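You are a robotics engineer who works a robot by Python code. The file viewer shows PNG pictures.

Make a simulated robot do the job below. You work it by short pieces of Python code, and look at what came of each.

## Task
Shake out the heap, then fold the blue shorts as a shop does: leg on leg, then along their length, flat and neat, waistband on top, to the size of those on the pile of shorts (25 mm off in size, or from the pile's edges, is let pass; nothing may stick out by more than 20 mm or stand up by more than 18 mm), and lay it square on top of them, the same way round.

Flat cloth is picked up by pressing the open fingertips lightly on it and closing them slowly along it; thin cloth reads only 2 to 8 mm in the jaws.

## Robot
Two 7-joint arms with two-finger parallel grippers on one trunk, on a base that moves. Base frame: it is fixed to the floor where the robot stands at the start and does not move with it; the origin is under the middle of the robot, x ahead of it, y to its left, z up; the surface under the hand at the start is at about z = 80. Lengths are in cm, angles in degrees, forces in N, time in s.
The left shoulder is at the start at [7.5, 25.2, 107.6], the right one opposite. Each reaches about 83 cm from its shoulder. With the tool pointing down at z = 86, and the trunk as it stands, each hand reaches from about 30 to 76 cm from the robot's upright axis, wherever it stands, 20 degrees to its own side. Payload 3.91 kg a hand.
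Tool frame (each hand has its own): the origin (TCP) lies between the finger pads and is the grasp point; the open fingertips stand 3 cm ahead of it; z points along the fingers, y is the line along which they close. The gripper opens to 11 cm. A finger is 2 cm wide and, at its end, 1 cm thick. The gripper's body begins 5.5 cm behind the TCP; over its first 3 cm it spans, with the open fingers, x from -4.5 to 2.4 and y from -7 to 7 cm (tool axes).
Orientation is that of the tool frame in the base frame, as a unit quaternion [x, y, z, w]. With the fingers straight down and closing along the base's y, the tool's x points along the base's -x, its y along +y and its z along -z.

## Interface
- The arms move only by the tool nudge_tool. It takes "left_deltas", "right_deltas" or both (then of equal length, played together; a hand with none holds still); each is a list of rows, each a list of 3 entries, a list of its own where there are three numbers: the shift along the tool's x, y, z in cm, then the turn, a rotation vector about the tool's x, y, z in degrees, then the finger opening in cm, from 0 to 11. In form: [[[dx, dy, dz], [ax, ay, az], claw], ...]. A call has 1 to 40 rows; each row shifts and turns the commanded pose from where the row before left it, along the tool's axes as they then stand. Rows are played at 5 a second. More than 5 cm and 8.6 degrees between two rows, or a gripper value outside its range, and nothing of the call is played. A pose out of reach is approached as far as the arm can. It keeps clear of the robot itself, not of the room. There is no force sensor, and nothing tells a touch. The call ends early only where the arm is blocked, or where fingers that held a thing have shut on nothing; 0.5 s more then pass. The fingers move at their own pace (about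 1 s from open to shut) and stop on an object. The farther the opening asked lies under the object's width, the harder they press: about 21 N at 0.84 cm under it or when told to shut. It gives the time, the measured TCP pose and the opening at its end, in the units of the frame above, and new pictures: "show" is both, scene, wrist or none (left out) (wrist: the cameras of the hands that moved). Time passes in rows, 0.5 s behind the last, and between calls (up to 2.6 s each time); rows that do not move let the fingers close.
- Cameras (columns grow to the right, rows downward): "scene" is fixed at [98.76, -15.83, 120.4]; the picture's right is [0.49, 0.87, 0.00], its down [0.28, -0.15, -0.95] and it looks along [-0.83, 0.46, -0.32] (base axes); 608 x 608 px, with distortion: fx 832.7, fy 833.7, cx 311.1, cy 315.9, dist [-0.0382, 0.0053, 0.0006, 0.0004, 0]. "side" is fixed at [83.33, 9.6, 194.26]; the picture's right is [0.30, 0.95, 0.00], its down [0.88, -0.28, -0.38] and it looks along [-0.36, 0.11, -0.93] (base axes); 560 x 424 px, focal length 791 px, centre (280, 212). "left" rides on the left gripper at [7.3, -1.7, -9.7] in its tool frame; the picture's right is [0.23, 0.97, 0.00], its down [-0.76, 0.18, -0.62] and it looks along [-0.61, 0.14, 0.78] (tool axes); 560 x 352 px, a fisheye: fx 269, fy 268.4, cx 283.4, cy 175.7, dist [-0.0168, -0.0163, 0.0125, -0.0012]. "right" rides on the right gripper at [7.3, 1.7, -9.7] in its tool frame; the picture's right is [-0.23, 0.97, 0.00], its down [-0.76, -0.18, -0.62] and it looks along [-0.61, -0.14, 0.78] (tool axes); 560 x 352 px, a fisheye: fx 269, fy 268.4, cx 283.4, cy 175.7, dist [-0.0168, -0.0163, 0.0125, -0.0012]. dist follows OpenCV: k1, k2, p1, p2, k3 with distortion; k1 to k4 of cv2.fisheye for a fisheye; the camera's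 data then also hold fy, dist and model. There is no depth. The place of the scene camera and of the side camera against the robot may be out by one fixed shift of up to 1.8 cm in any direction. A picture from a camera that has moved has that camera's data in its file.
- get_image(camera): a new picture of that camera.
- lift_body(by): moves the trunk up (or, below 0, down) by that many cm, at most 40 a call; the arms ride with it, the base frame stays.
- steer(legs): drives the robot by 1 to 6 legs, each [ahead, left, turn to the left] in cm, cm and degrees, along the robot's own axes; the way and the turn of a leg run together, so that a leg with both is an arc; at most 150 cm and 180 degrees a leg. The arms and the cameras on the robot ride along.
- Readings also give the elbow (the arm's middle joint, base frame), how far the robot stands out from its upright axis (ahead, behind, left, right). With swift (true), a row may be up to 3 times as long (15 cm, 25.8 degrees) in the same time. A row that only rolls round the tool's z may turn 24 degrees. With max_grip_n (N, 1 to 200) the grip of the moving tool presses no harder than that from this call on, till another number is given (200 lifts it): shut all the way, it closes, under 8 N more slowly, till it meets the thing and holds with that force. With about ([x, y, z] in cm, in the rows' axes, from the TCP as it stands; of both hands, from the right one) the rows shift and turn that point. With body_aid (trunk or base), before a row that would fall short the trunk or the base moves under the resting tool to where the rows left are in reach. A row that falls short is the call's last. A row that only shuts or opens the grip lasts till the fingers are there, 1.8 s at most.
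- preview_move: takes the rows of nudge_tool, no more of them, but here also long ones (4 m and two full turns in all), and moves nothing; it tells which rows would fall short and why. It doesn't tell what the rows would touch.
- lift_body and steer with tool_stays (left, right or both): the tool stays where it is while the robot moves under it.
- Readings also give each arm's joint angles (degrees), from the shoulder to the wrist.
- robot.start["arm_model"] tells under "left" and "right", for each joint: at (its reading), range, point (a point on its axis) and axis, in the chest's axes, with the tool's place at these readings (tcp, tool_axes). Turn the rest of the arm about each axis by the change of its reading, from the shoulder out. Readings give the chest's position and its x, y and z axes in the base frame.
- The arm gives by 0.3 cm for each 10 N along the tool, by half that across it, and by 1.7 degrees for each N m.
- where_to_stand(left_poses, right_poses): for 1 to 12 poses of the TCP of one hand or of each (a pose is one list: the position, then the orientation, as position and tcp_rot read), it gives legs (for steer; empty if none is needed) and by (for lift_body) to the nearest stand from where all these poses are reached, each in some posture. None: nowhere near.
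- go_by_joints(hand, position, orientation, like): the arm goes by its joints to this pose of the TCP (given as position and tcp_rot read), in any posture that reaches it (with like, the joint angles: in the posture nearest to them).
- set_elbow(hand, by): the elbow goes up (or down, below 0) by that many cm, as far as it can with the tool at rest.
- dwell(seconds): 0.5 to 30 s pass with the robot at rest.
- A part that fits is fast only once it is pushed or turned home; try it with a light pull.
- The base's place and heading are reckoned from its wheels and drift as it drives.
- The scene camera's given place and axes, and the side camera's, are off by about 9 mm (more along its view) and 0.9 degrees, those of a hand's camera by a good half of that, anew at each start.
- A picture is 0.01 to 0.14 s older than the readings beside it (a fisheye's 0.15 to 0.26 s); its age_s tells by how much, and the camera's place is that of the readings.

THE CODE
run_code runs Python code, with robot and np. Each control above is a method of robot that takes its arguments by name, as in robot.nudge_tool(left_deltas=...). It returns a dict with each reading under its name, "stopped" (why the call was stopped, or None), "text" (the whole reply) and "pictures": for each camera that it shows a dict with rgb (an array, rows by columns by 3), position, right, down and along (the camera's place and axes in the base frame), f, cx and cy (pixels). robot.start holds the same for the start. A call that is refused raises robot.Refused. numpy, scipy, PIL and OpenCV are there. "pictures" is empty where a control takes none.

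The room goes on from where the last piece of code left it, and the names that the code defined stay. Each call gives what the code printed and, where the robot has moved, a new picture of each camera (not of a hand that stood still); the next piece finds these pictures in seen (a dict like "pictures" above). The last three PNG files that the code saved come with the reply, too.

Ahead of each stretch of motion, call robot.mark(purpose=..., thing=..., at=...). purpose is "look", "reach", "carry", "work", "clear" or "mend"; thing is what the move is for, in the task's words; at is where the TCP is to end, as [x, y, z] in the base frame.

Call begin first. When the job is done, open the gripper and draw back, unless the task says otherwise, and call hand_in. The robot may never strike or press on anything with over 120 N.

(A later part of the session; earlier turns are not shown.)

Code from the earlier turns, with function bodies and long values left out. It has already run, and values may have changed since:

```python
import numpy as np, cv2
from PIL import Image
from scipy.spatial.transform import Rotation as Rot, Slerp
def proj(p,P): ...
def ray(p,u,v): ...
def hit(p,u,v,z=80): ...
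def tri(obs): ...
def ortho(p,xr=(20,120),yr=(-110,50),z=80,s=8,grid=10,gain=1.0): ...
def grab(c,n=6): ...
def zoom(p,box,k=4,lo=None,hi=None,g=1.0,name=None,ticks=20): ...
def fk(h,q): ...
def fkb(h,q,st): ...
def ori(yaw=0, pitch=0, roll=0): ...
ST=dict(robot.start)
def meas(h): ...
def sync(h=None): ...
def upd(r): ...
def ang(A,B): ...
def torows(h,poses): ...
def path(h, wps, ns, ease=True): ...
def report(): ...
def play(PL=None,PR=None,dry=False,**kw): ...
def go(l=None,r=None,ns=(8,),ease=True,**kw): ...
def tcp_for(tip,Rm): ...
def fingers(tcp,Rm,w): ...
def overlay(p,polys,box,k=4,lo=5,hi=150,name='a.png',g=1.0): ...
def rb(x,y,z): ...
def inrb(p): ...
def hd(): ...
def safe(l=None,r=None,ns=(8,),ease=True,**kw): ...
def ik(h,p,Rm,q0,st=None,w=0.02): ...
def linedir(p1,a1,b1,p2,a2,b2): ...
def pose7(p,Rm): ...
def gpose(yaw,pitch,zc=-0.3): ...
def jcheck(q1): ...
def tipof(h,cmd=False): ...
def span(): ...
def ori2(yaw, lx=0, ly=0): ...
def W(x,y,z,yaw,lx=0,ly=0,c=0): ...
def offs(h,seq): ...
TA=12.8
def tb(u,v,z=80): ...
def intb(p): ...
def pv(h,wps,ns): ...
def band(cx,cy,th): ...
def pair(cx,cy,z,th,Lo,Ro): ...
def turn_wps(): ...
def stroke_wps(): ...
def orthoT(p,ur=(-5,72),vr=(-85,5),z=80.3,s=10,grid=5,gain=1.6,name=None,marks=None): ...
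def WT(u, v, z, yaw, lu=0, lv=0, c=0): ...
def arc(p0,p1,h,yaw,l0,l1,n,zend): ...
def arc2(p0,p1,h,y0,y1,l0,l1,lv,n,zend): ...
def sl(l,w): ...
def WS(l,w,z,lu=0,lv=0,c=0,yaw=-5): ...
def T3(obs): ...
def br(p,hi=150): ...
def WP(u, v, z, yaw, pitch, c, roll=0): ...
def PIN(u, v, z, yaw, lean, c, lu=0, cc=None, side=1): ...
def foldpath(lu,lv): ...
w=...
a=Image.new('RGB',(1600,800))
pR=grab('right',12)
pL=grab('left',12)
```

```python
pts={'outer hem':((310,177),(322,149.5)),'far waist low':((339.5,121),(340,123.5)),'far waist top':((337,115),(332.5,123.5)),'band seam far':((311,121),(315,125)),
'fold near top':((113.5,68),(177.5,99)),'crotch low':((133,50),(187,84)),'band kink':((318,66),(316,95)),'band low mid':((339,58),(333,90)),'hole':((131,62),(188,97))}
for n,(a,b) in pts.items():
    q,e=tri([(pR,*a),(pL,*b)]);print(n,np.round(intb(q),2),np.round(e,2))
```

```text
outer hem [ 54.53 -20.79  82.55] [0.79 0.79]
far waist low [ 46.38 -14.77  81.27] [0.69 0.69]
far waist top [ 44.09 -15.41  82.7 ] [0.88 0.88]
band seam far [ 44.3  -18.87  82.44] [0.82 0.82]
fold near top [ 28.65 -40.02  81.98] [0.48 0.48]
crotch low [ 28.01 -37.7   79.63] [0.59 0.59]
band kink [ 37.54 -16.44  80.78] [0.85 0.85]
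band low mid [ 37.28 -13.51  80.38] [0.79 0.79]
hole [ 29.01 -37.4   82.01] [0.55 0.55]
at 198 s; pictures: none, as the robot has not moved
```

```python
def basetb():
    bx,by,h=ST['robot x, y, heading'];q=intb([bx,by,0]);return q[0],q[1],h-TA
def virt(w,stand):
    # pose w (base frame) as it would stand to the robot if the robot were at 'stand' (table frame)
    b=tb(stand[0],stand[1],0);h=stand[2]+TA;bx,by,h0=ST['robot x, y, heading']
    Q=Rot.from_euler('z',h0-h,degrees=True).as_matrix()
    return (Q@(w[0]-b)+np.array([bx,by,0]),Q@w[1],w[2])
def GP(u,v,z,th,lean,c,tw=0,cc=None):
    # (u,v,z): inner face tip of the finger that lies on the packet; th: packet axis (table deg); lean: fingers toward the axis; tw: fingers lean away from the camera side
    Rm=Rot.from_euler('z',TA+th-90,degrees=True).as_matrix()@Rot.from_euler('x',lean,degrees=True).as_matrix()@ori(0,tw,0)
    mid=tb(u,v,z)-(c/2)*Rm[:,1];return (tcp_for(mid,Rm),Rm,c if cc is None else cc)
PA=19.;PO=np.array([12.1,-97.5])
def pl(a,w):
    t=np.radians(PA);return PO+a*np.array([np.cos(t),np.sin(t)])+w*np.array([np.sin(t),-np.cos(t)])
def seqs(s1,s2,twl=0,twr=0,hang=(24,-58,50),lean0=25,sep=17):
    out={}
    for h,u,w,tw,sg in (('left',32.5,3.7,twl,1),('right',32.5+sep,3.7+sep,twr,-1)):
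        t=np.radians(hang[2]);c=np.array(hang[:2])+sg*sep/2*np.array([-np.sin(t),np.cos(t)])
        A=[GP(u,-35.3,88,90,14,5.8,tw),GP(u,-35.3,81.9,90,14.5,5.8,tw),GP(u,-35.3,81.9,90,36,1.8,tw),GP(u,-37,95,90,25,1.8,tw),GP(*c,108,hang[2],15,1.8,tw)]
        B=[GP(*pl(29.3,w),107,PA,lean0,1.8,tw),GP(*pl(17,w),95,PA,30,1.8,tw),GP(*pl(4.5,w),85.3,PA,36,1.8,tw),GP(*pl(3,w),91,PA,25,5,tw)]
        out[h]=[virt(a,s1) for a in A]+[virt(b,s2) for b in B]
    return out
print(basetb())
def trial(*a,**k):
    o=seqs(*a,**k);ns=(8,2,3,3,6,6,3,3,2)
    PL=path('left',o['left'],ns,False);PR=path('right',o['right'],ns,False)
    r=robot.preview_move(left_deltas=torows('left',PL),right_deltas=torows('right',PR));print(a,k,'\n  ',r['text'][:520])
trial((-24.4,-72,28),(-25,-110,5),hang=(34,-50,55))
trial((-24.4,-65,28),(-25,-110,5),hang=(34,-45,55),twl=10,twr=10)
trial((-24.4,-72,35),(-25,-110,5),hang=(34,-45,55),twl=12,twr=5)
```

```text
(np.float64(-24.39610233883007), np.float64(-40.98354780486105), 24.400000000000002)
((-24.4, -72, 28), (-25, -110, 5)) {'hang': (34, -50, 55)} 
   left hand would fall short: row 7, 8, 9, 10, 11, 12, 13, 14, 15, 16, 17, 18 (row 7: the arm would meet the other arm; short by 1.8 cm and 4.0 degrees; another posture of the arm reaches the last pose; with body_aid the robot looks for a place from which the rows are in reach)
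right hand would fall short: row 5, 6, 7, 8, 9, 10, 11, 12, 13, 14, 15, 16, 17, 18 (row 5: the arm is stretched; short by 3.1 cm and 2.0 degrees; another posture of the arm reaches the last pose; with body_aid the robot looks for a place from 
((-24.4, -65, 28), (-25, -110, 5)) {'hang': (34, -45, 55), 'twl': 10, 'twr': 10} 
   left hand would fall short: row 14 (row 14: the arm would meet the other arm; short by 1.0 cm and 1.0 degrees; another posture of the arm reaches the last pose; with body_aid the robot looks for a place from which the rows are in reach)
right hand would fall short: row 7, 8, 9, 10, 11, 12, 13, 14, 15, 16 (row 7: the arm is stretched; short by 1.9 cm and 1.0 degrees; another posture of the arm reaches the last pose; with body_aid the robot looks for a place from which the rows are in reach)
((-24.4, -72, 35), (-25, -110, 5)) {'hang': (34, -45, 55), 'twl': 12, 'twr': 5} 
   left hand would fall short: row 8, 9, 10, 11, 12, 13, 15, 16 (row 8: the arm would meet the other arm; short by 1.3 cm and 2.0 degrees; another posture of the arm reaches the last pose; with body_aid the robot looks for a place from which the rows are in reach)
right hand would fall short: row 6, 7, 8, 9, 10, 11, 12, 13, 14, 15, 16, 17 (row 6: the arm is stretched; short by 2.0 cm and 1.0 degrees; another posture of the arm reaches the last pose; with body_aid the robot looks for a place from which the rows are in
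at 198 s; pictures: scene, side
```

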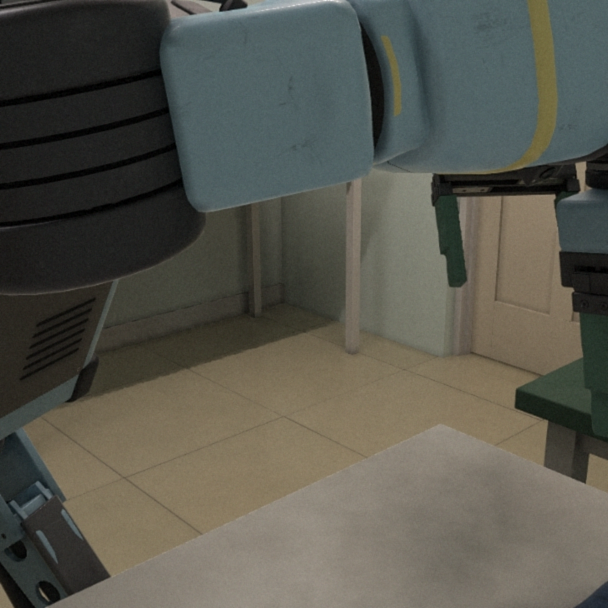

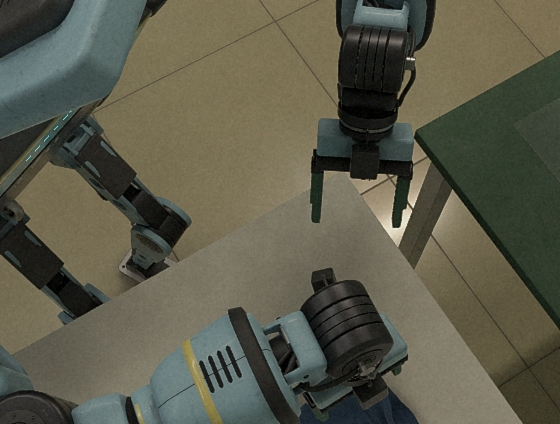

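```python
import re
def pick_trial(s1,twl,twr,ll=(14,30),lr=(14,36),ul=32.5,ur=49.5):
    o={}
    for h,u,tw,l in (('left',ul,twl,ll),('right',ur,twr,lr)):
        A=[GP(u,-35.3,88,90,l[0],5.8,tw),GP(u,-35.3,81.9,90,l[0],5.8,tw),GP(u,-35.3,81.9,90,l[1],1.8,tw),GP(u-3,-39,93,90,l[1]-5,1.8,tw)]
        o[h]=[virt(a,s1) for a in A]
    ns=(5,1,2,2)
    PL=path('left',o['left'],ns,False);PR=path('right',o['right'],ns,False)
    r=robot.preview_move(left_deltas=torows('left',PL),right_deltas=torows('right',PR));t=r['text']
    print(s1,twl,twr,ll,lr,'OK' if 'every row is in reach' in t else re.findall(r'(left|right) hand would fall short: row ([\d, ]+) \(row \d+: ([^;]+); short by ([\d.]+)',t))
for s1 in ((-24.4,-52,28),(-24.4,-60,30),(-24.4,-60,38),(-24.4,-66,36)):
    for twl,twr in ((15,10),(22,14),(28,18)):
        pick_trial(s1,twl,twr)
```

```text
(-24.4, -52, 28) 15 10 (14, 30) (14, 36) [('left', '5, 6, 7, 8, 9, 10', "the arm would meet the robot's body", '0.7')]
(-24.4, -52, 28) 22 14 (14, 30) (14, 36) [('left', '8, 9, 10', "the arm would meet the robot's body", '0.8')]
(-24.4, -52, 28) 28 18 (14, 30) (14, 36) OK
(-24.4, -60, 30) 15 10 (14, 30) (14, 36) [('left', '8', "the arm would meet the robot's body", '0.2')]
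(-24.4, -60, 30) 22 14 (14, 30) (14, 36) OK
(-24.4, -60, 30) 28 18 (14, 30) (14, 36) OK
(-24.4, -60, 38) 15 10 (14, 30) (14, 36) [('left', '5, 6, 7, 8, 9, 10', "the arm would meet the robot's body", '2.7')]
(-24.4, -60, 38) 22 14 (14, 30) (14, 36) [('left', '5, 6, 7, 8, 9, 10', "the arm would meet the robot's body", '0.7')]
(-24.4, -60, 38) 28 18 (14, 30) (14, 36) [('left', '8, 9', "the arm would meet the robot's body", '0.9')]
(-24.4, -66, 36) 15 10 (14, 30) (14, 36) [('left', '6, 7, 8, 9', "the arm would meet the robot's body", '0.6'), ('right', '6', 'the arm is stretched', '5.9')]
(-24.4, -66, 36) 22 14 (14, 30) (14, 36) OK
(-24.4, -66, 36) 28 18 (14, 30) (14, 36) OK
at 198 s; pictures: scene, side
```

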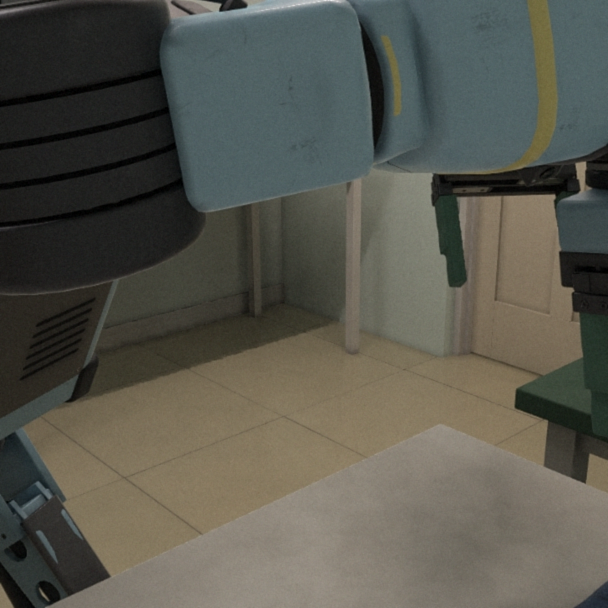

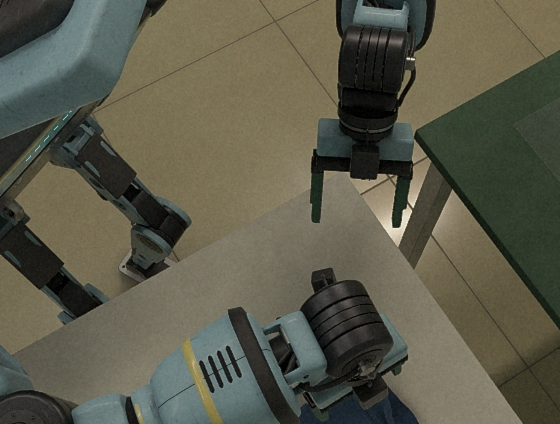

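```python
for s1 in ((-24.4,-58,24.4),(-24.4,-62,27),(-24.4,-62,30)):
    for twl,twr in ((16,12),(20,14)):
        pick_trial(s1,twl,twr)
for s2 in ((-25,-105,5),(-25,-108,10),(-26,-104,0)):
    o=seqs((-24.4,-61,28),s2,twl=20,twr=14,hang=(30,-50,50));ns=(8,2,3,3,6,6,3,3,2)
    PL=path('left',o['left'],ns,False);PR=path('right',o['right'],ns,False)
    t=robot.preview_move(left_deltas=torows('left',PL),right_deltas=torows('right',PR))['text']
    print(s2,'OK' if 'every row is in reach' in t else re.findall(r'(left|right) hand would fall short: row ([\d, ]+) \(row \d+: ([^;]+); short by ([\d.]+)',t))
```

```text
(-24.4, -58, 24.4) 16 12 (14, 30) (14, 36) [('right', '6', 'the arm is stretched', '5.0')]
(-24.4, -58, 24.4) 20 14 (14, 30) (14, 36) [('right', '6', 'the arm is stretched', '1.0')]
(-24.4, -62, 27) 16 12 (14, 30) (14, 36) [('right', '5, 6, 7', 'the arm is stretched', '1.8')]
(-24.4, -62, 27) 20 14 (14, 30) (14, 36) [('right', '5, 6, 7', 'the arm is stretched', '0.9')]
(-24.4, -62, 30) 16 12 (14, 30) (14, 36) [('right', '6', 'the arm is stretched', '3.0')]
(-24.4, -62, 30) 20 14 (14, 30) (14, 36) OK
(-25, -105, 5) [('right', '10', 'the arm is stretched', '1.0')]
(-25, -108, 10) [('right', '10', 'the arm is stretched', '1.0')]
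(-26, -104, 0) [('right', '10', 'the arm is stretched', '1.0')]
at 198 s; pictures: scene, side
```

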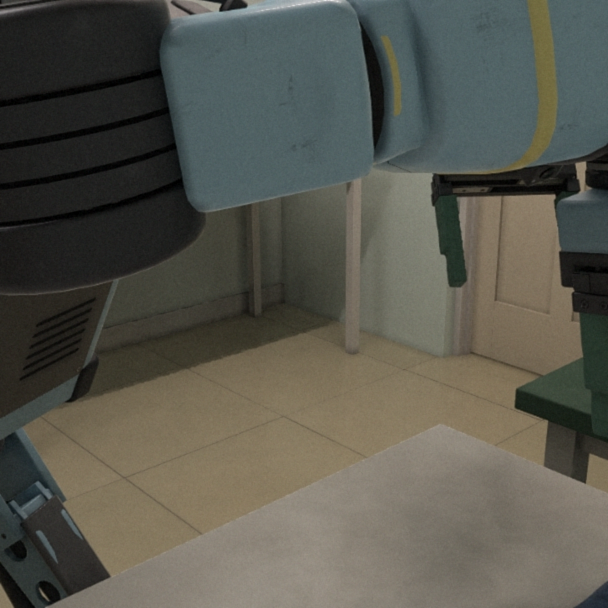

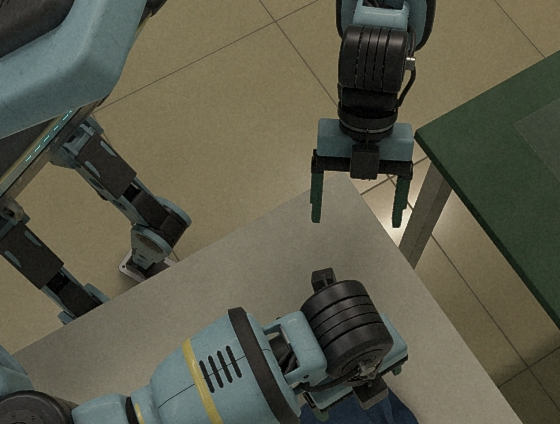

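```python
for s1 in ((-22,-62,30),(-22,-66,32),(-21,-64,30)):
    for twl,twr in ((16,11),(20,14)):
        pick_trial(s1,twl,twr,ll=(14,33),lr=(14,36))
for s2 in ((-25,-105,5),(-25,-108,10),(-23,-104,5)):
    o=seqs((-22,-63,30),s2,twl=20,twr=14,hang=(28,-52,50));ns=(8,2,3,3,6,6,3,3,2)
    PL=path('left',o['left'],ns,False);PR=path('right',o['right'],ns,False)
    t=robot.preview_move(left_deltas=torows('left',PL),right_deltas=torows('right',PR))['text']
    print(s2,'OK' if 'every row is in reach' in t else re.findall(r'(left|right) hand would fall short: row ([\d, ]+) \(row \d+: ([^;]+); short by ([\d.]+)',t))
```

```text
(-22, -62, 30) 16 11 (14, 33) (14, 36) OK
(-22, -62, 30) 20 14 (14, 33) (14, 36) OK
(-22, -66, 32) 16 11 (14, 33) (14, 36) [('right', '6', 'the arm is stretched', '2.9')]
(-22, -66, 32) 20 14 (14, 33) (14, 36) OK
(-21, -64, 30) 16 11 (14, 33) (14, 36) OK
(-21, -64, 30) 20 14 (14, 33) (14, 36) OK
(-25, -105, 5) OK
(-25, -108, 10) OK
(-23, -104, 5) OK
at 198 s; pictures: scene, side
```

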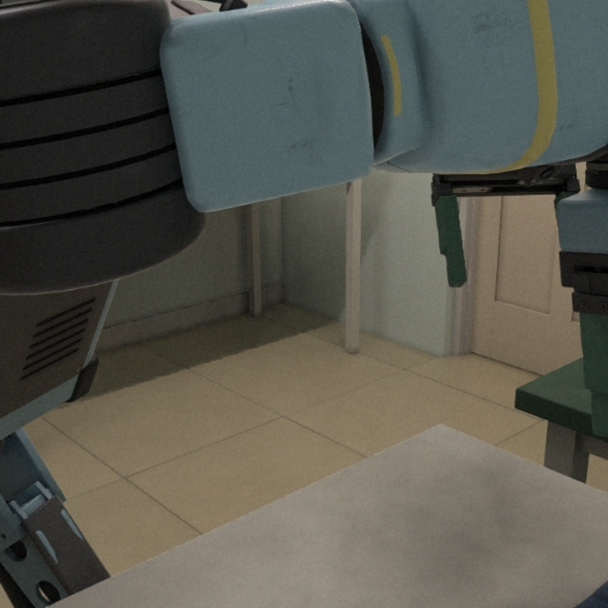

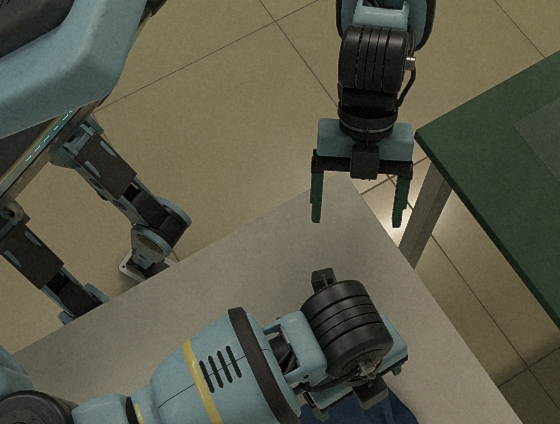

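```python
def plane(p,a,b):
    ra=ray(p,*a);rb_=ray(p,*b)
    ra=ra[-1] if isinstance(ra,tuple) else ra; rb_=rb_[-1] if isinstance(rb_,tuple) else rb_
    n=np.cross(ra,rb_);n/=np.linalg.norm(n);return n,n@np.array(p['position'])
pS=grab('side',2);pC=grab('scene',2)
n1,d1=plane(pC,(45,480),(106,575));n2,d2=plane(pS,(110,148),(150,205))
for z in (85,78,70,60):
    q=np.linalg.solve(np.array([n1,n2,[0,0,1]]),[d1,d2,z]);print(z,intb(q).round(1),inrb(q).round(1))
```

```text
85 [-45.3 -33.5  85. ] [-15.9  15.4  85. ]
78 [-37.2 -32.1  78. ] [-8.  13.4 78. ]
70 [-27.9 -30.5  70. ] [ 1.1 11.  70. ]
60 [-16.3 -28.5  60. ] [12.5  8.  60. ]
at 198 s; pictures: none, as the robot has not moved
```

```python
def leg_to(u,v,h):
    u0,v0,h0=basetb();m=np.radians((h+h0)/2);d=np.array([u-u0,v-v0]);dt=np.radians(h-h0)
    k=1 if abs(dt)<1e-3 else (dt/2)/np.sin(dt/2)
    return [float(k*(d[0]*np.cos(m)+d[1]*np.sin(m))),float(k*(-d[0]*np.sin(m)+d[1]*np.cos(m))),float(h-h0)]
lg=leg_to(-21.8,-62,30);print(lg)
robot.mark(purpose='reach',thing='fold edge of the folded blue shorts',at=[float(x) for x in tb(41,-38,85)])
r=robot.steer(legs=[lg]);upd(r);sync();report();print(basetb())
pR=grab('right',6);pL=grab('left',6)
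a=Image.new('RGB',(1600,800))
a.paste(orthoT(pR,ur=(20,60),vr=(-47,-7),s=20,z=81.5,gain=1.4),(0,0));a.paste(orthoT(pL,ur=(20,60),vr=(-47,-7),s=20,z=81.5,gain=1.4),(800,0));a.save('a.png')
print(intb(pR['position']),intb(pL['position']))
```

```text
[-7.300466288291929, -19.886964419835348, 5.599999999999998]
left [ 52.09  13.16 103.45] err [0. 0. 0.] ang 0.0 grip 9.0 q [106.5, 50.1, -69.6, 120.4, 86.1, -71.8, 9.3] elb [14.4, 26.99, 111.7]
right [ 74.03   7.54 103.  ] err [0. 0. 0.] ang 0.0 grip 9.01 q [120.0, 14.1, -83.5, 72.5, 84.3, -93.3, 83.4] elb [75.11, -25.01, 117.2]
t 200.2 base [25.53, -29.52, 42.5] chest [28.92, -26.0, 115.45] stopped None
(np.float64(-22.296693454225608), np.float64(-61.713829576589184), 29.7)
[ 24.66112627 -35.93668531 111.73      ] [  2.36187685 -21.65131954 107.62      ]
at 200 s; pictures: scene, right, left, side, a.png
```

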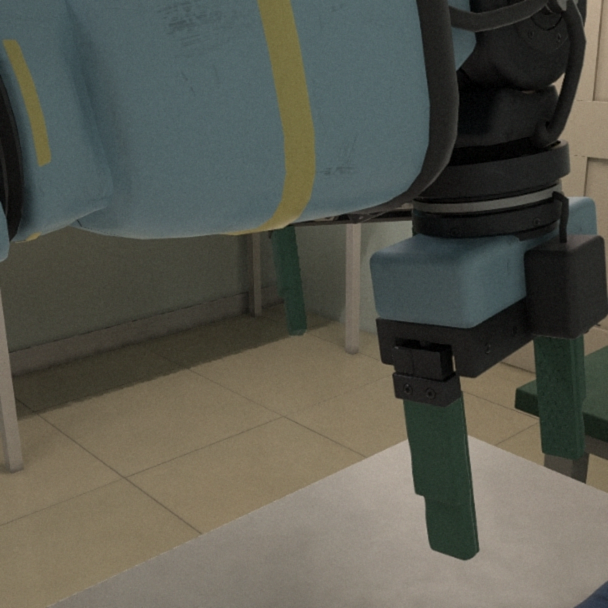

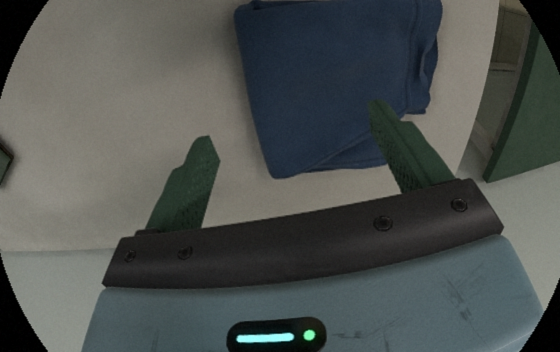

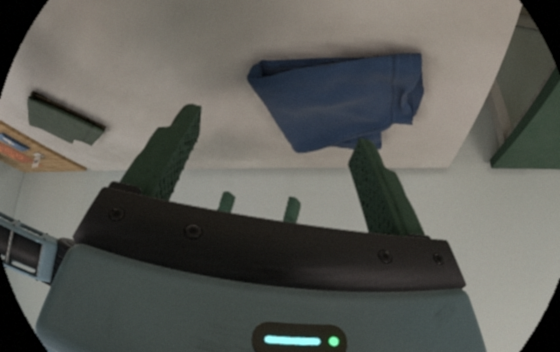

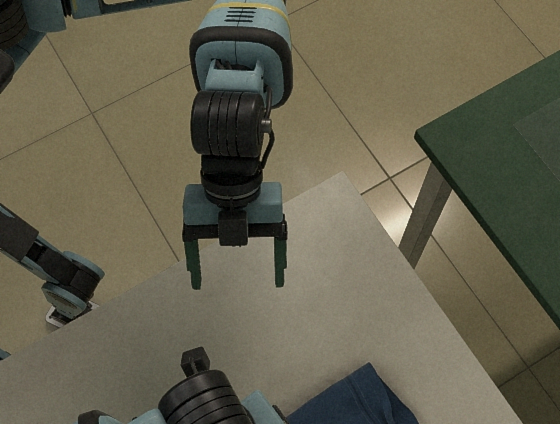

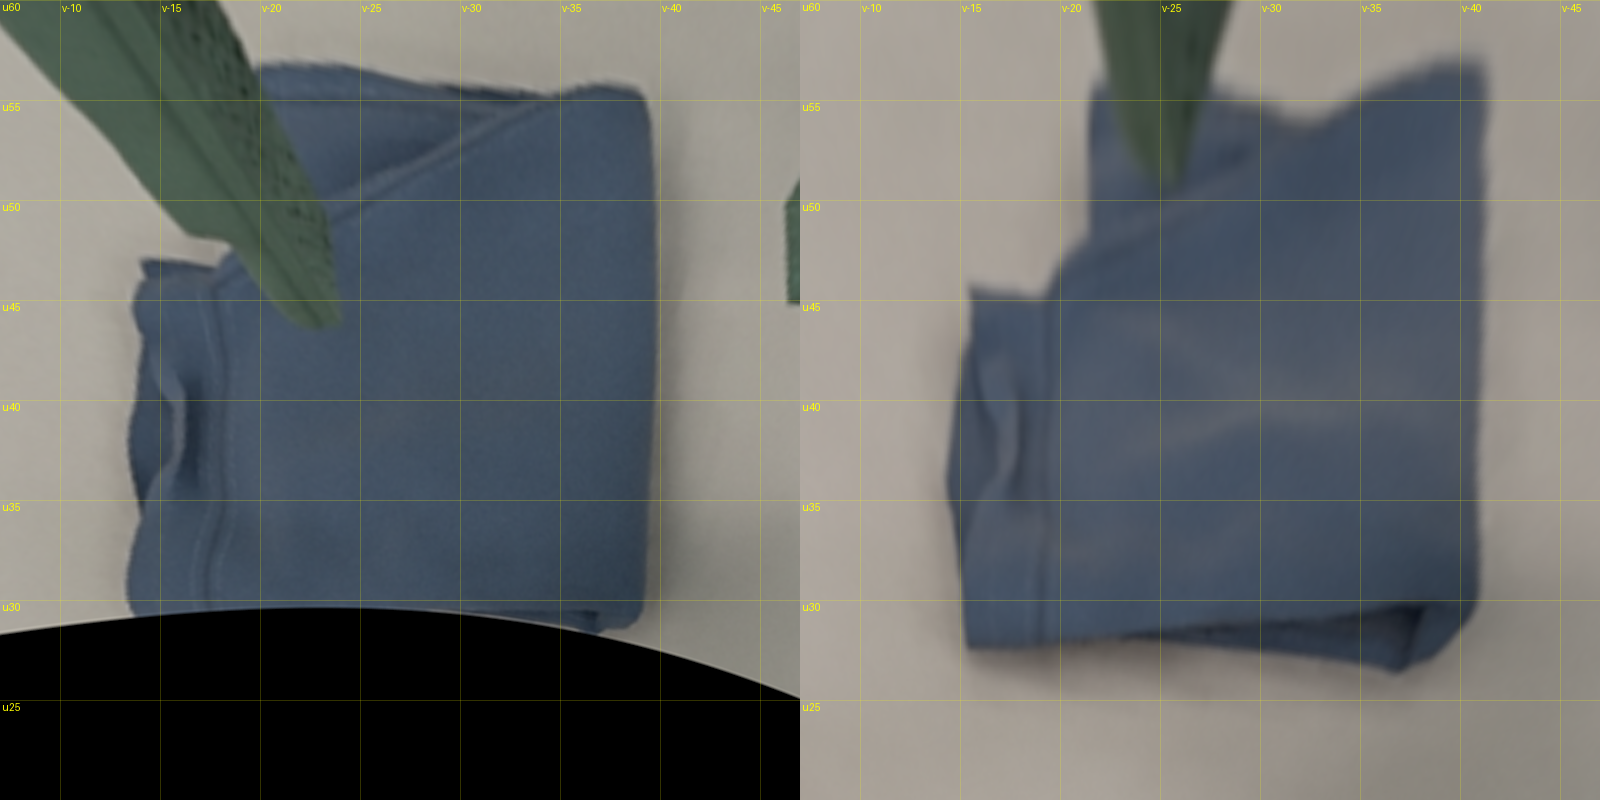

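```python
pR2,pL2=pR,pL
TWL,TWR=18,13
wl=GP(32.3,-35.2,86,90,14,6,TWL);wr=GP(49.5,-35.2,86,90,14,6,TWR)
robot.mark(purpose='reach',thing='fold edge of the folded blue shorts',at=[float(x) for x in wr[0]])
r=safe(l=[GP(23,-33,95,75,8,7.5,24),wl],r=[GP(45,-36,95,92,10,7.5,12),wr],ns=(6,6))
pR=grab('right',6);pL=grab('left',6)
a=Image.new('RGB',(1600,800))
a.paste(orthoT(pR,ur=(22,62),vr=(-52,-12),s=20,z=81.5,gain=1.4),(0,0));a.paste(orthoT(pL,ur=(22,62),vr=(-52,-12),s=20,z=81.5,gain=1.4),(800,0));a.save('a.png')
print(intb(pR['position']),intb(pL['position']))
```

```text
left_deltas 12 max step 2.9 3.35
right_deltas 12 max step 2.67 1.32
every row is in reach
left_deltas 12 max step 2.9 3.35
right_deltas 12 max step 2.67 1.32
left [72.8   4.64 88.02] err [ 0.01 -0.07 -0.02] ang 0.2 grip 6.0 q [104.0, -2.8, -89.5, 70.3, 55.8, -83.5, 43.1] elb [40.21, 12.18, 107.7]
right [89.79  8.45 88.11] err [-0.02 -0.11 -0.  ] ang 0.3 grip 6.01 q [105.4, 13.9, -83.1, 44.3, 75.1, -67.4, 62.4] elb [74.81, -25.2, 108.91]
t 203.1 base [25.54, -29.55, 42.5] chest [28.94, -26.09, 115.46] stopped None
[ 39.5653862  -39.16902749  96.13      ] [ 21.4002172  -42.21013508  94.38      ]
at 203 s; pictures: scene, right, left, side, a.png
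```

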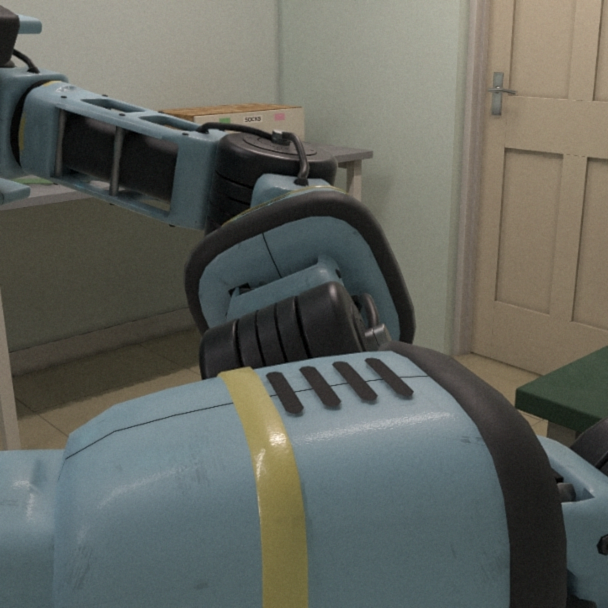

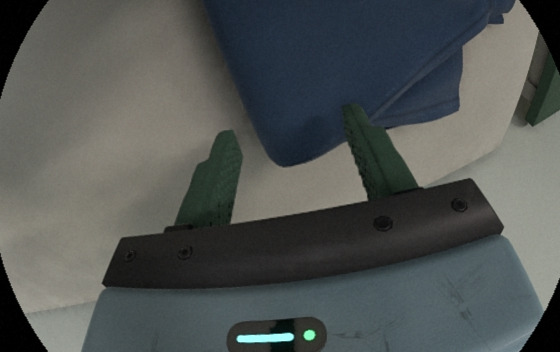

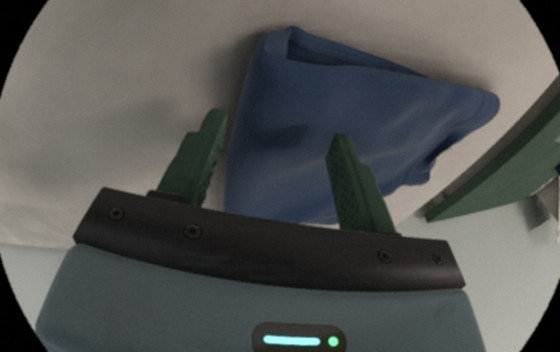

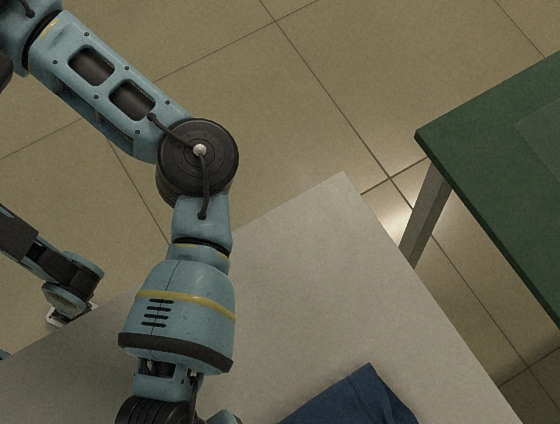

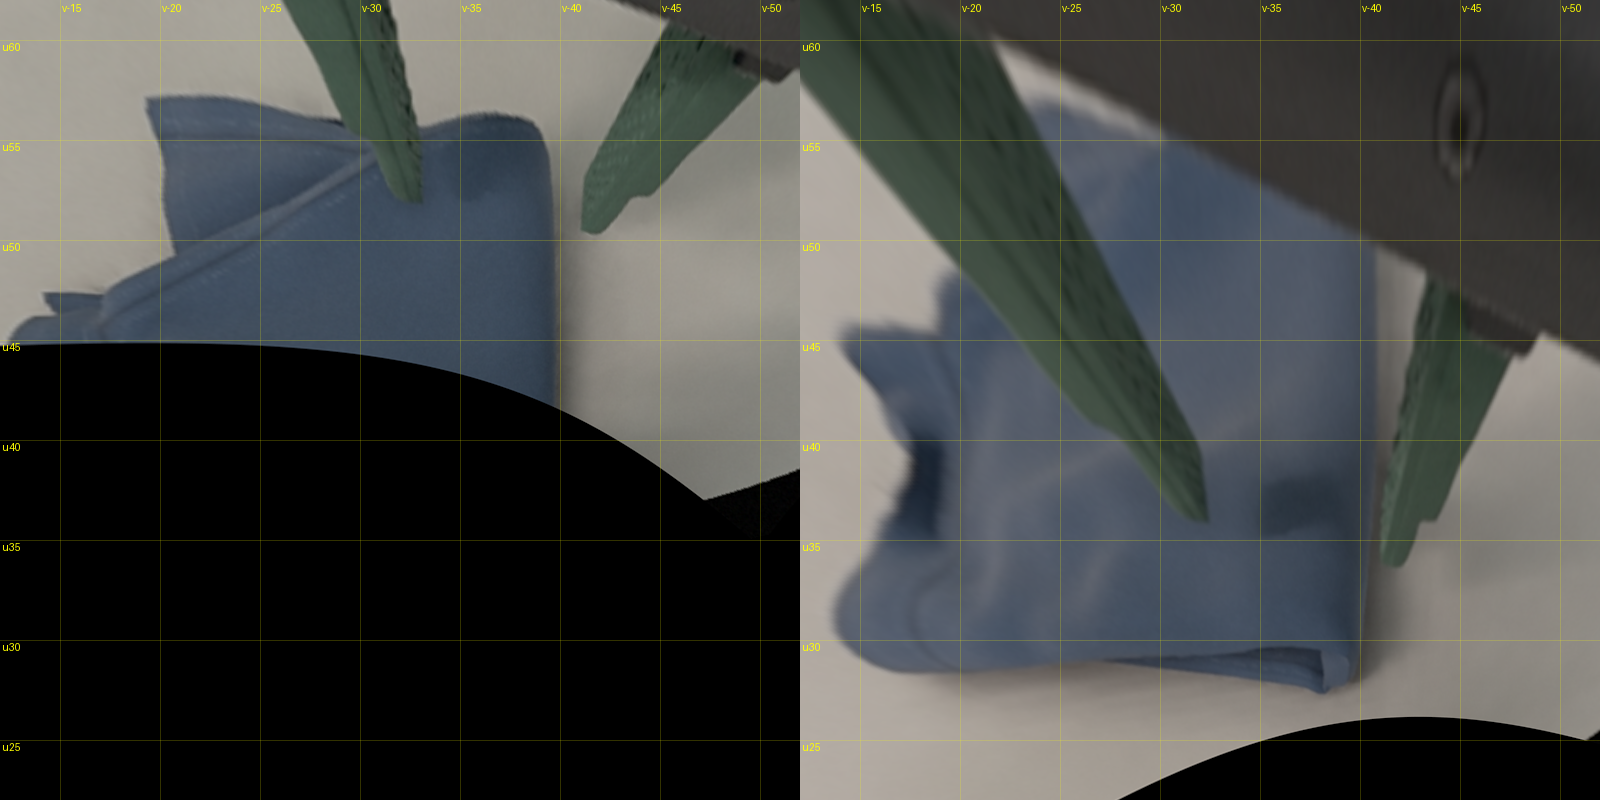

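```python
UL,VL,UR,VR=32.5,-35.8,50,-35.3
r=safe(l=[GP(UL,VL,84,90,14,6,TWL),GP(UL,VL,81.95,90,14,6,TWL)],r=[GP(UR,VR,84,90,14,6,TWR),GP(UR,VR,82.05,90,14,6,TWR)],ns=(2,3))
pR=grab('right',6);pL=grab('left',6)
a=Image.new('RGB',(1600,800))
a.paste(zoom(pR,(180,40,420,240),k=3.3,lo=10,hi=130),(0,0));a.paste(zoom(pL,(160,20,400,220),k=3.3,lo=10,hi=130),(800,0));a.save('a.png')
```

```text
left_deltas 5 max step 1.12 0.0
right_deltas 5 max step 1.1 0.0
every row is in reach
left_deltas 5 max step 1.12 0.0
right_deltas 5 max step 1.1 0.0
left [73.13  4.02 84.06] err [ 0.01 -0.15  0.07] ang 0.2 grip 6.01 q [101.0, -4.8, -92.5, 66.4, 54.0, -79.3, 43.6] elb [40.5, 11.02, 106.01]
right [90.36  8.39 84.32] err [ 0.04 -0.19  0.16] ang 0.2 grip 5.98 q [102.2, 11.2, -82.6, 37.5, 74.5, -63.6, 58.6] elb [73.61, -24.1, 107.12]
t 204.4 base [25.55, -29.55, 42.5] chest [28.91, -26.12, 115.46] stopped None
at 206 s; pictures: scene, right, left, side, a.png
```

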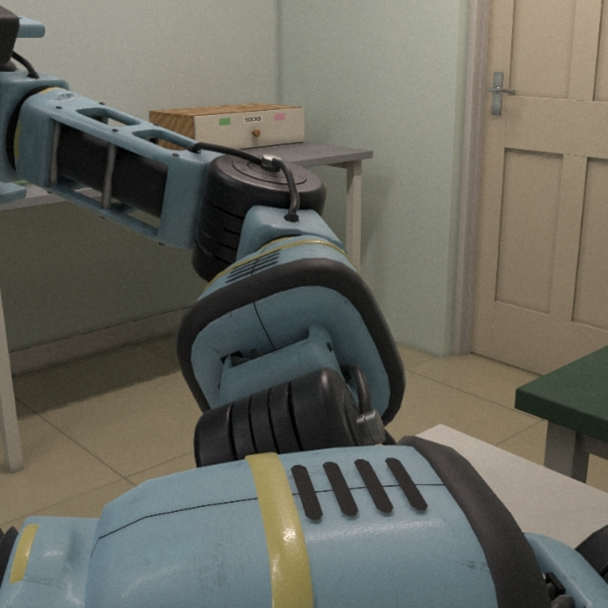

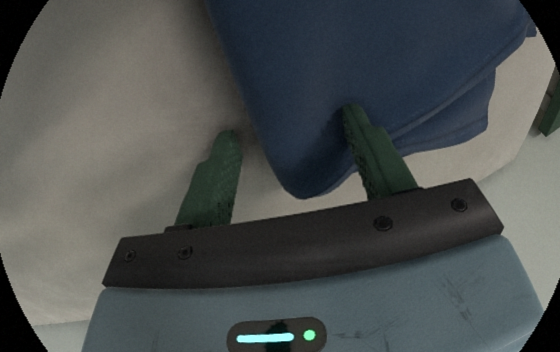

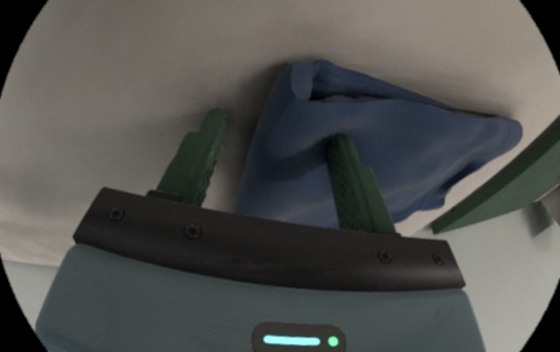

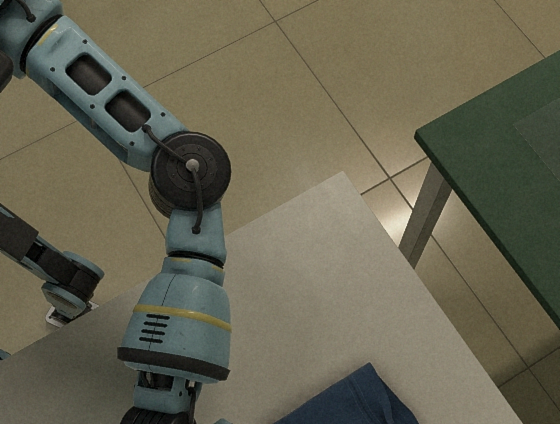

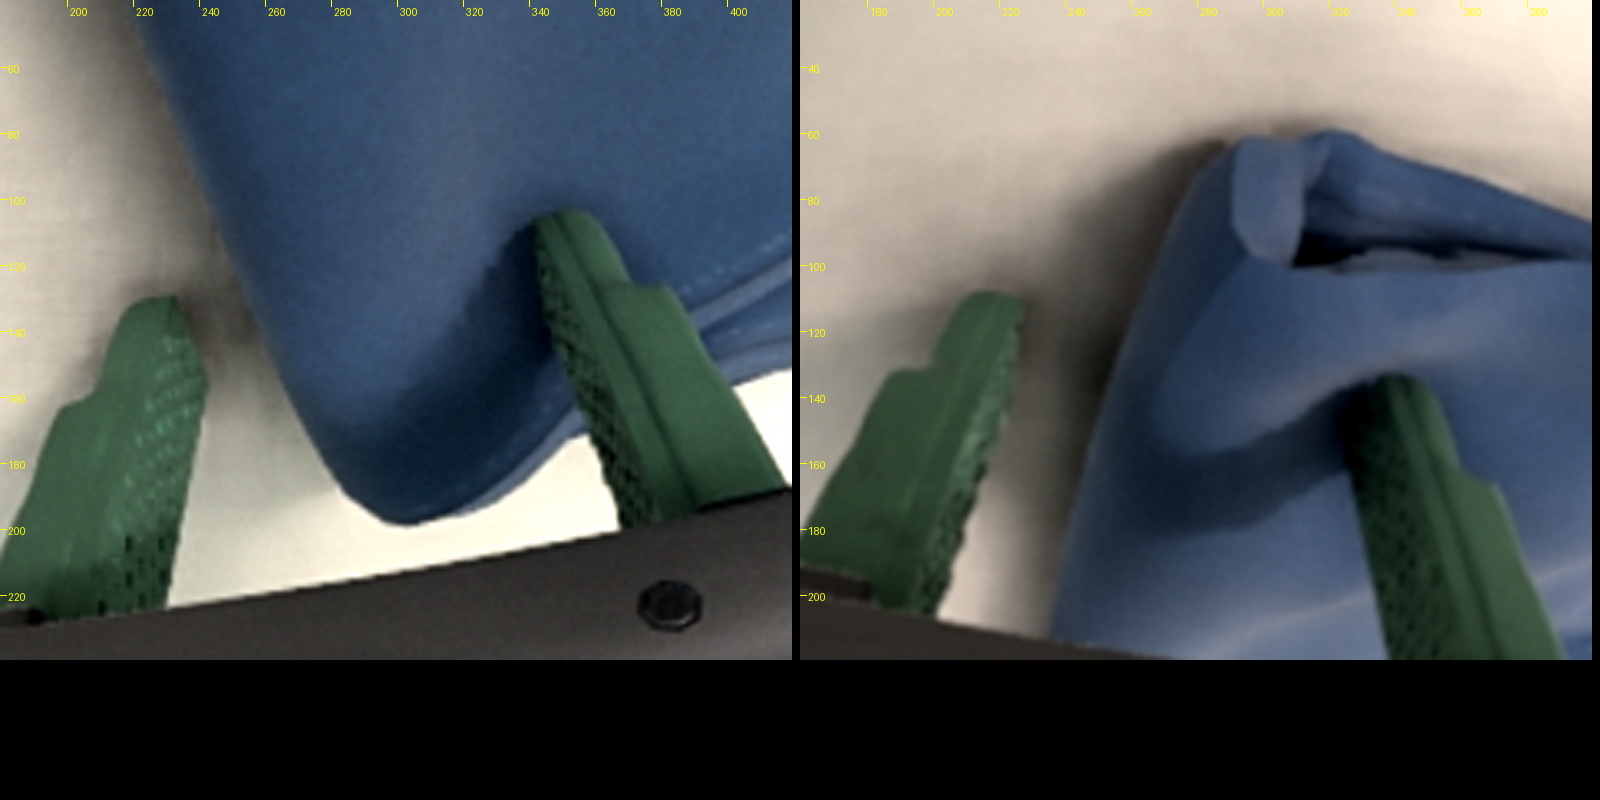

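```python
robot.mark(purpose='carry',thing='folded blue shorts',at=[float(x) for x in tb(*pl(4.5,12),88)])
def closing(u,v,z,tw):
    P=[]
    for c in (5.2,4.4,3.7,3.0,2.4):
        P.append(GP(u,v,z,90,min(30,np.degrees(np.arcsin(1.69/(c+1)))),c,tw))
    P+= [GP(u,v,z,90,31,1.9,tw,cc=1.2),GP(u,v,z,90,31,1.7,tw,cc=0),GP(u,v,z,90,31,1.7,tw,cc=0)]
    return P
PL=closing(UL,VL,81.95,TWL);PR=closing(UR,VR,82.05,TWR)
p=play(PL,PR,dry=True)
if 'every row is in reach' in p['text']:
    r=play(PL,PR)
    pR=grab('right',6);pL=grab('left',6)
    a=Image.new('RGB',(1600,660))
    a.paste(zoom(pR,(180,40,420,240),k=3.3,lo=10,hi=130),(0,0));a.paste(zoom(pL,(160,20,400,220),k=3.3,lo=10,hi=130),(800,0));a.save('a.png')
```

```text
left_deltas 8 max step 0.32 4.81
right_deltas 8 max step 0.32 4.81
every row is in reach
left_deltas 8 max step 0.32 4.81
right_deltas 8 max step 0.32 4.81
left [72.89  5.4  84.07] err [ 0.08 -0.14  0.11] ang 0.5 grip 1.26 q [102.5, -10.6, -100.1, 61.6, 46.9, -86.8, 44.6] elb [42.31, 8.1, 106.7]
right [90.03  9.78 84.21] err [ 0.01 -0.15  0.09] ang 0.2 grip 1.4 q [97.6, 18.5, -78.4, 47.6, 79.0, -49.6, 59.5] elb [75.4, -28.11, 104.98]
t 208.6 base [25.55, -29.55, 42.5] chest [28.92, -26.14, 115.51] stopped None
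at 210 s; pictures: scene, right, left, side, a.png
```

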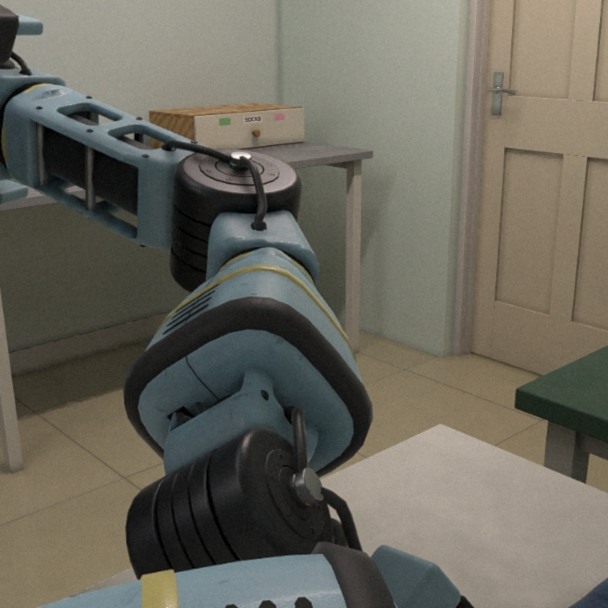

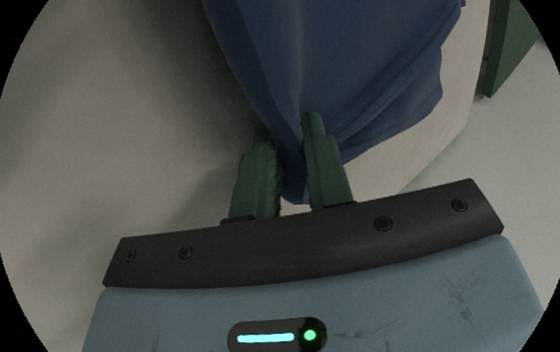

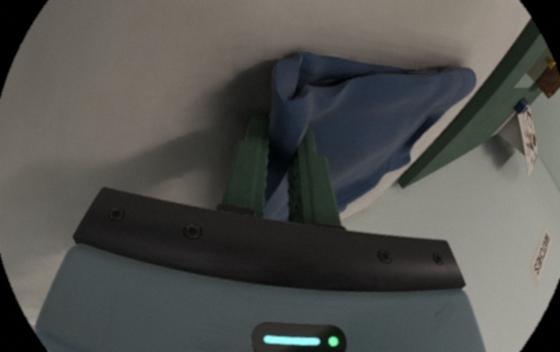

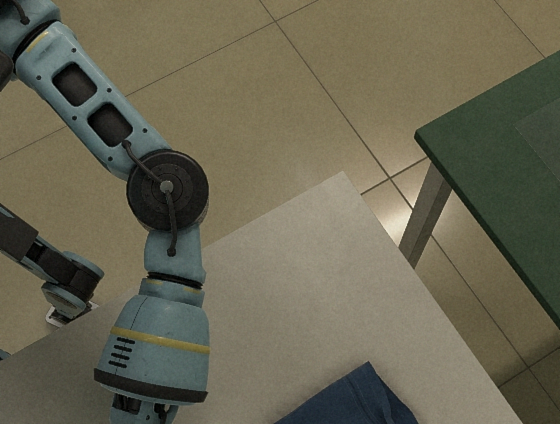

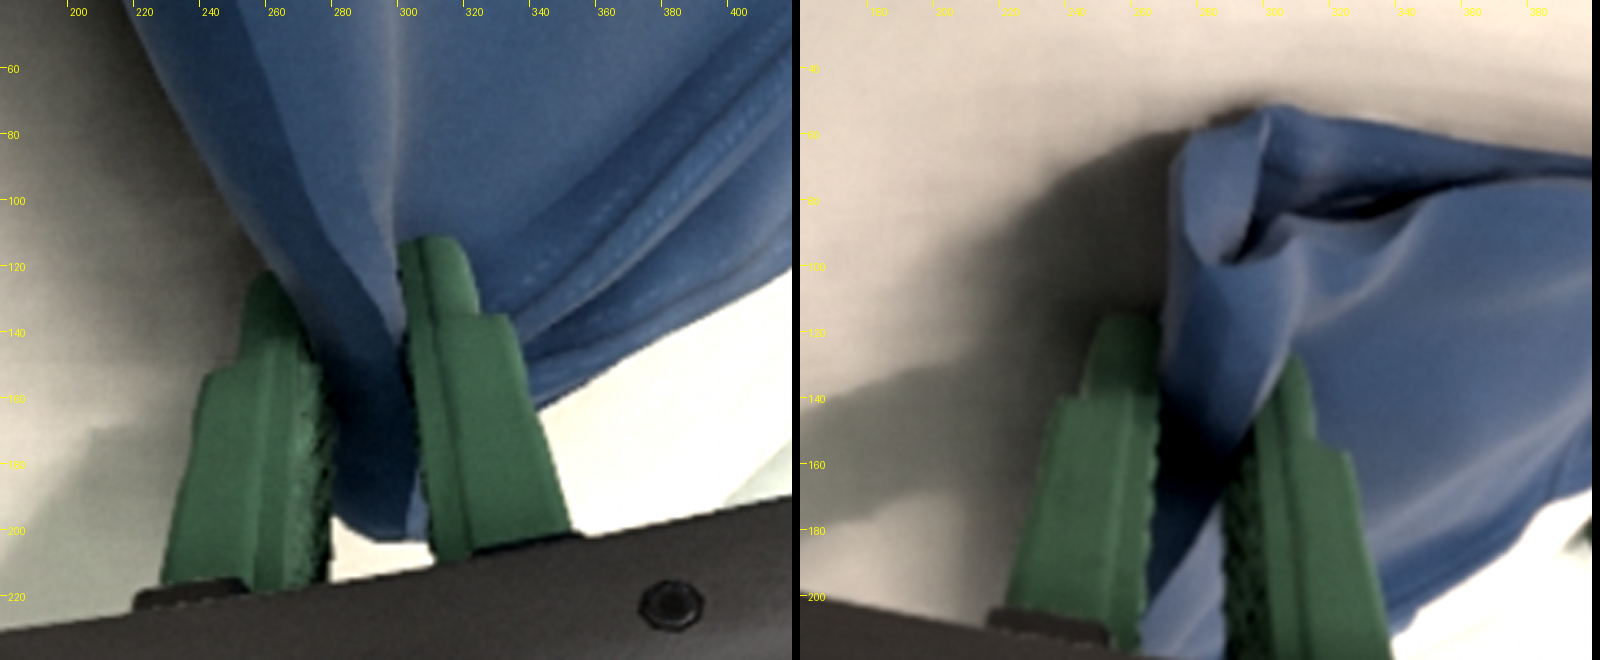

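```python
def both(u,v,z,th,lean,c=1.5,cc=0,sep=17.5,dzr=0.1):
    t=np.radians(th);a=np.array([np.cos(t),np.sin(t)]);w=np.array([np.sin(t),-np.cos(t)]);C=np.array([u,v])
    return GP(*(C-sep/2*w-.25*a),z,th,lean,c,TWL,cc),GP(*(C+sep/2*w+.25*a),z+dzr,th,lean,c,TWR,cc)
def run2(K,ns,**kw): return safe(l=[k[0] for k in K],r=[k[1] for k in K],ns=ns,**kw)
K=[both(40.5,-35,90,89,24),both(38,-34,101,82,16),both(34,-34,108,64,14),both(31,-33,110,43,14)]
r=run2(K,(5,5,5,5))
pR=grab('right',6);pL=grab('left',6);pC=grab('scene',3);pS=grab('side',3)
a=Image.new('RGB',(1600,660))
a.paste(zoom(pR,(160,0,440,230),k=2.85,lo=10,hi=130),(0,0));a.paste(zoom(pL,(140,0,420,230),k=2.85,lo=10,hi=130),(800,0));a.save('a.png')
```

```text
left_deltas 20 max step 2.57 4.2
right_deltas 20 max step 2.52 4.2
every row is in reach
left_deltas 20 max step 2.57 4.2
right_deltas 20 max step 2.52 4.2
left [ 62.32  14.22 112.55] err [ 0.12 -0.13 -0.04] ang 0.3 grip 0.97 q [120.3, 25.3, -69.1, 91.4, 84.8, -92.3, -13.4] elb [28.2, 23.3, 118.11]
right [ 77.04   4.73 112.84] err [-0.11 -0.04  0.09] ang 0.2 grip 0.81 q [128.8, 15.2, -81.2, 73.6, 79.3, -104.4, 134.0] elb [74.8, -26.09, 122.41]
t 218.2 base [25.55, -29.55, 42.5] chest [28.95, -26.07, 115.53] stopped None
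at 219 s; pictures: scene, right, left, side, a.png
```

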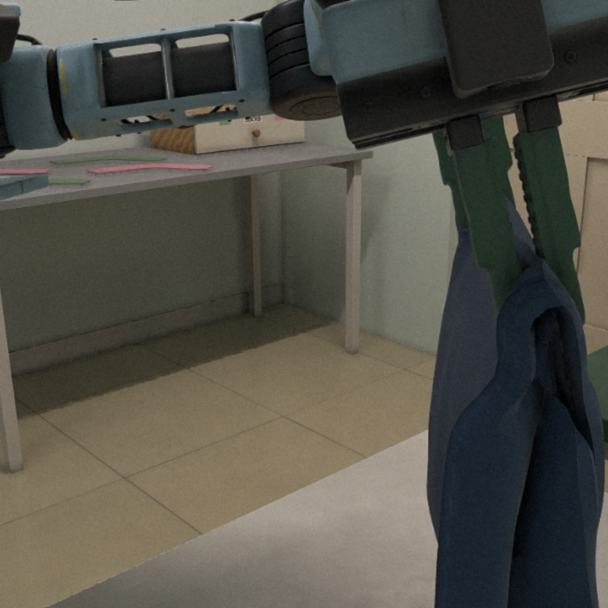

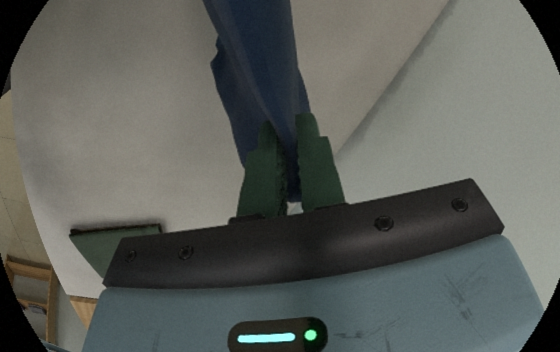

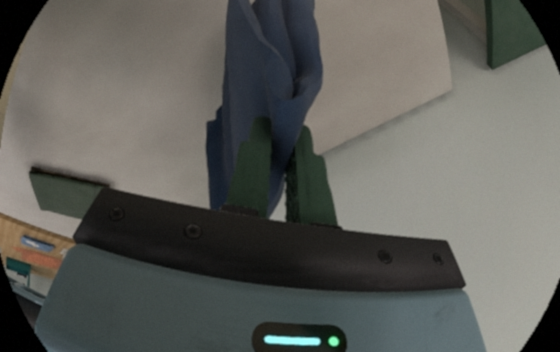

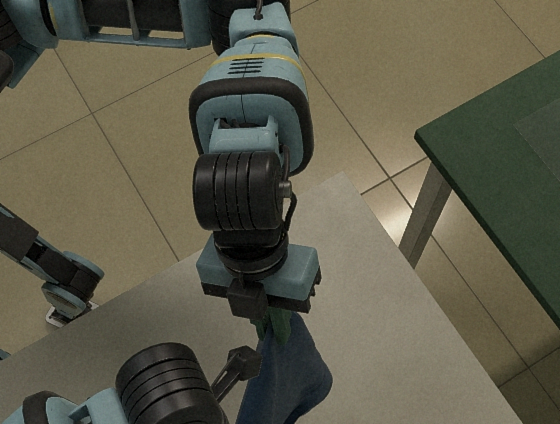

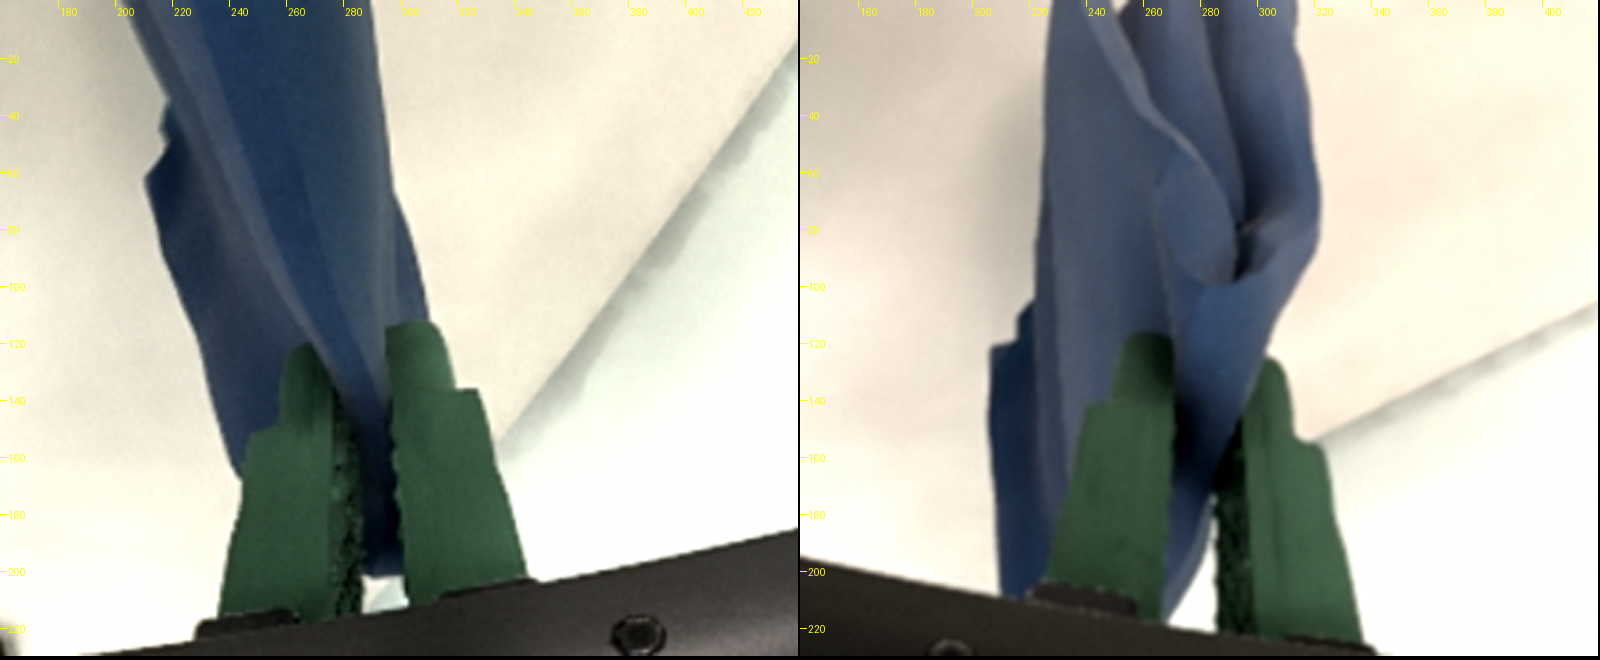

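```python
pC=grab('scene',12)
zoom(pC,(400,180,608,608),k=2.6,lo=0,hi=110,g=1.2,name='z1.png')
zoom(pC,(460,200,608,440),k=4.5,lo=0,hi=90,g=1.2,name='z2.png')
r=robot.get_image(camera='scene');print(r.get('left_gripper_width'),r.get('right_gripper_width'),r.get('t'))
```

```text
None None None
at 219 s; pictures: z1.png, z2.png
```

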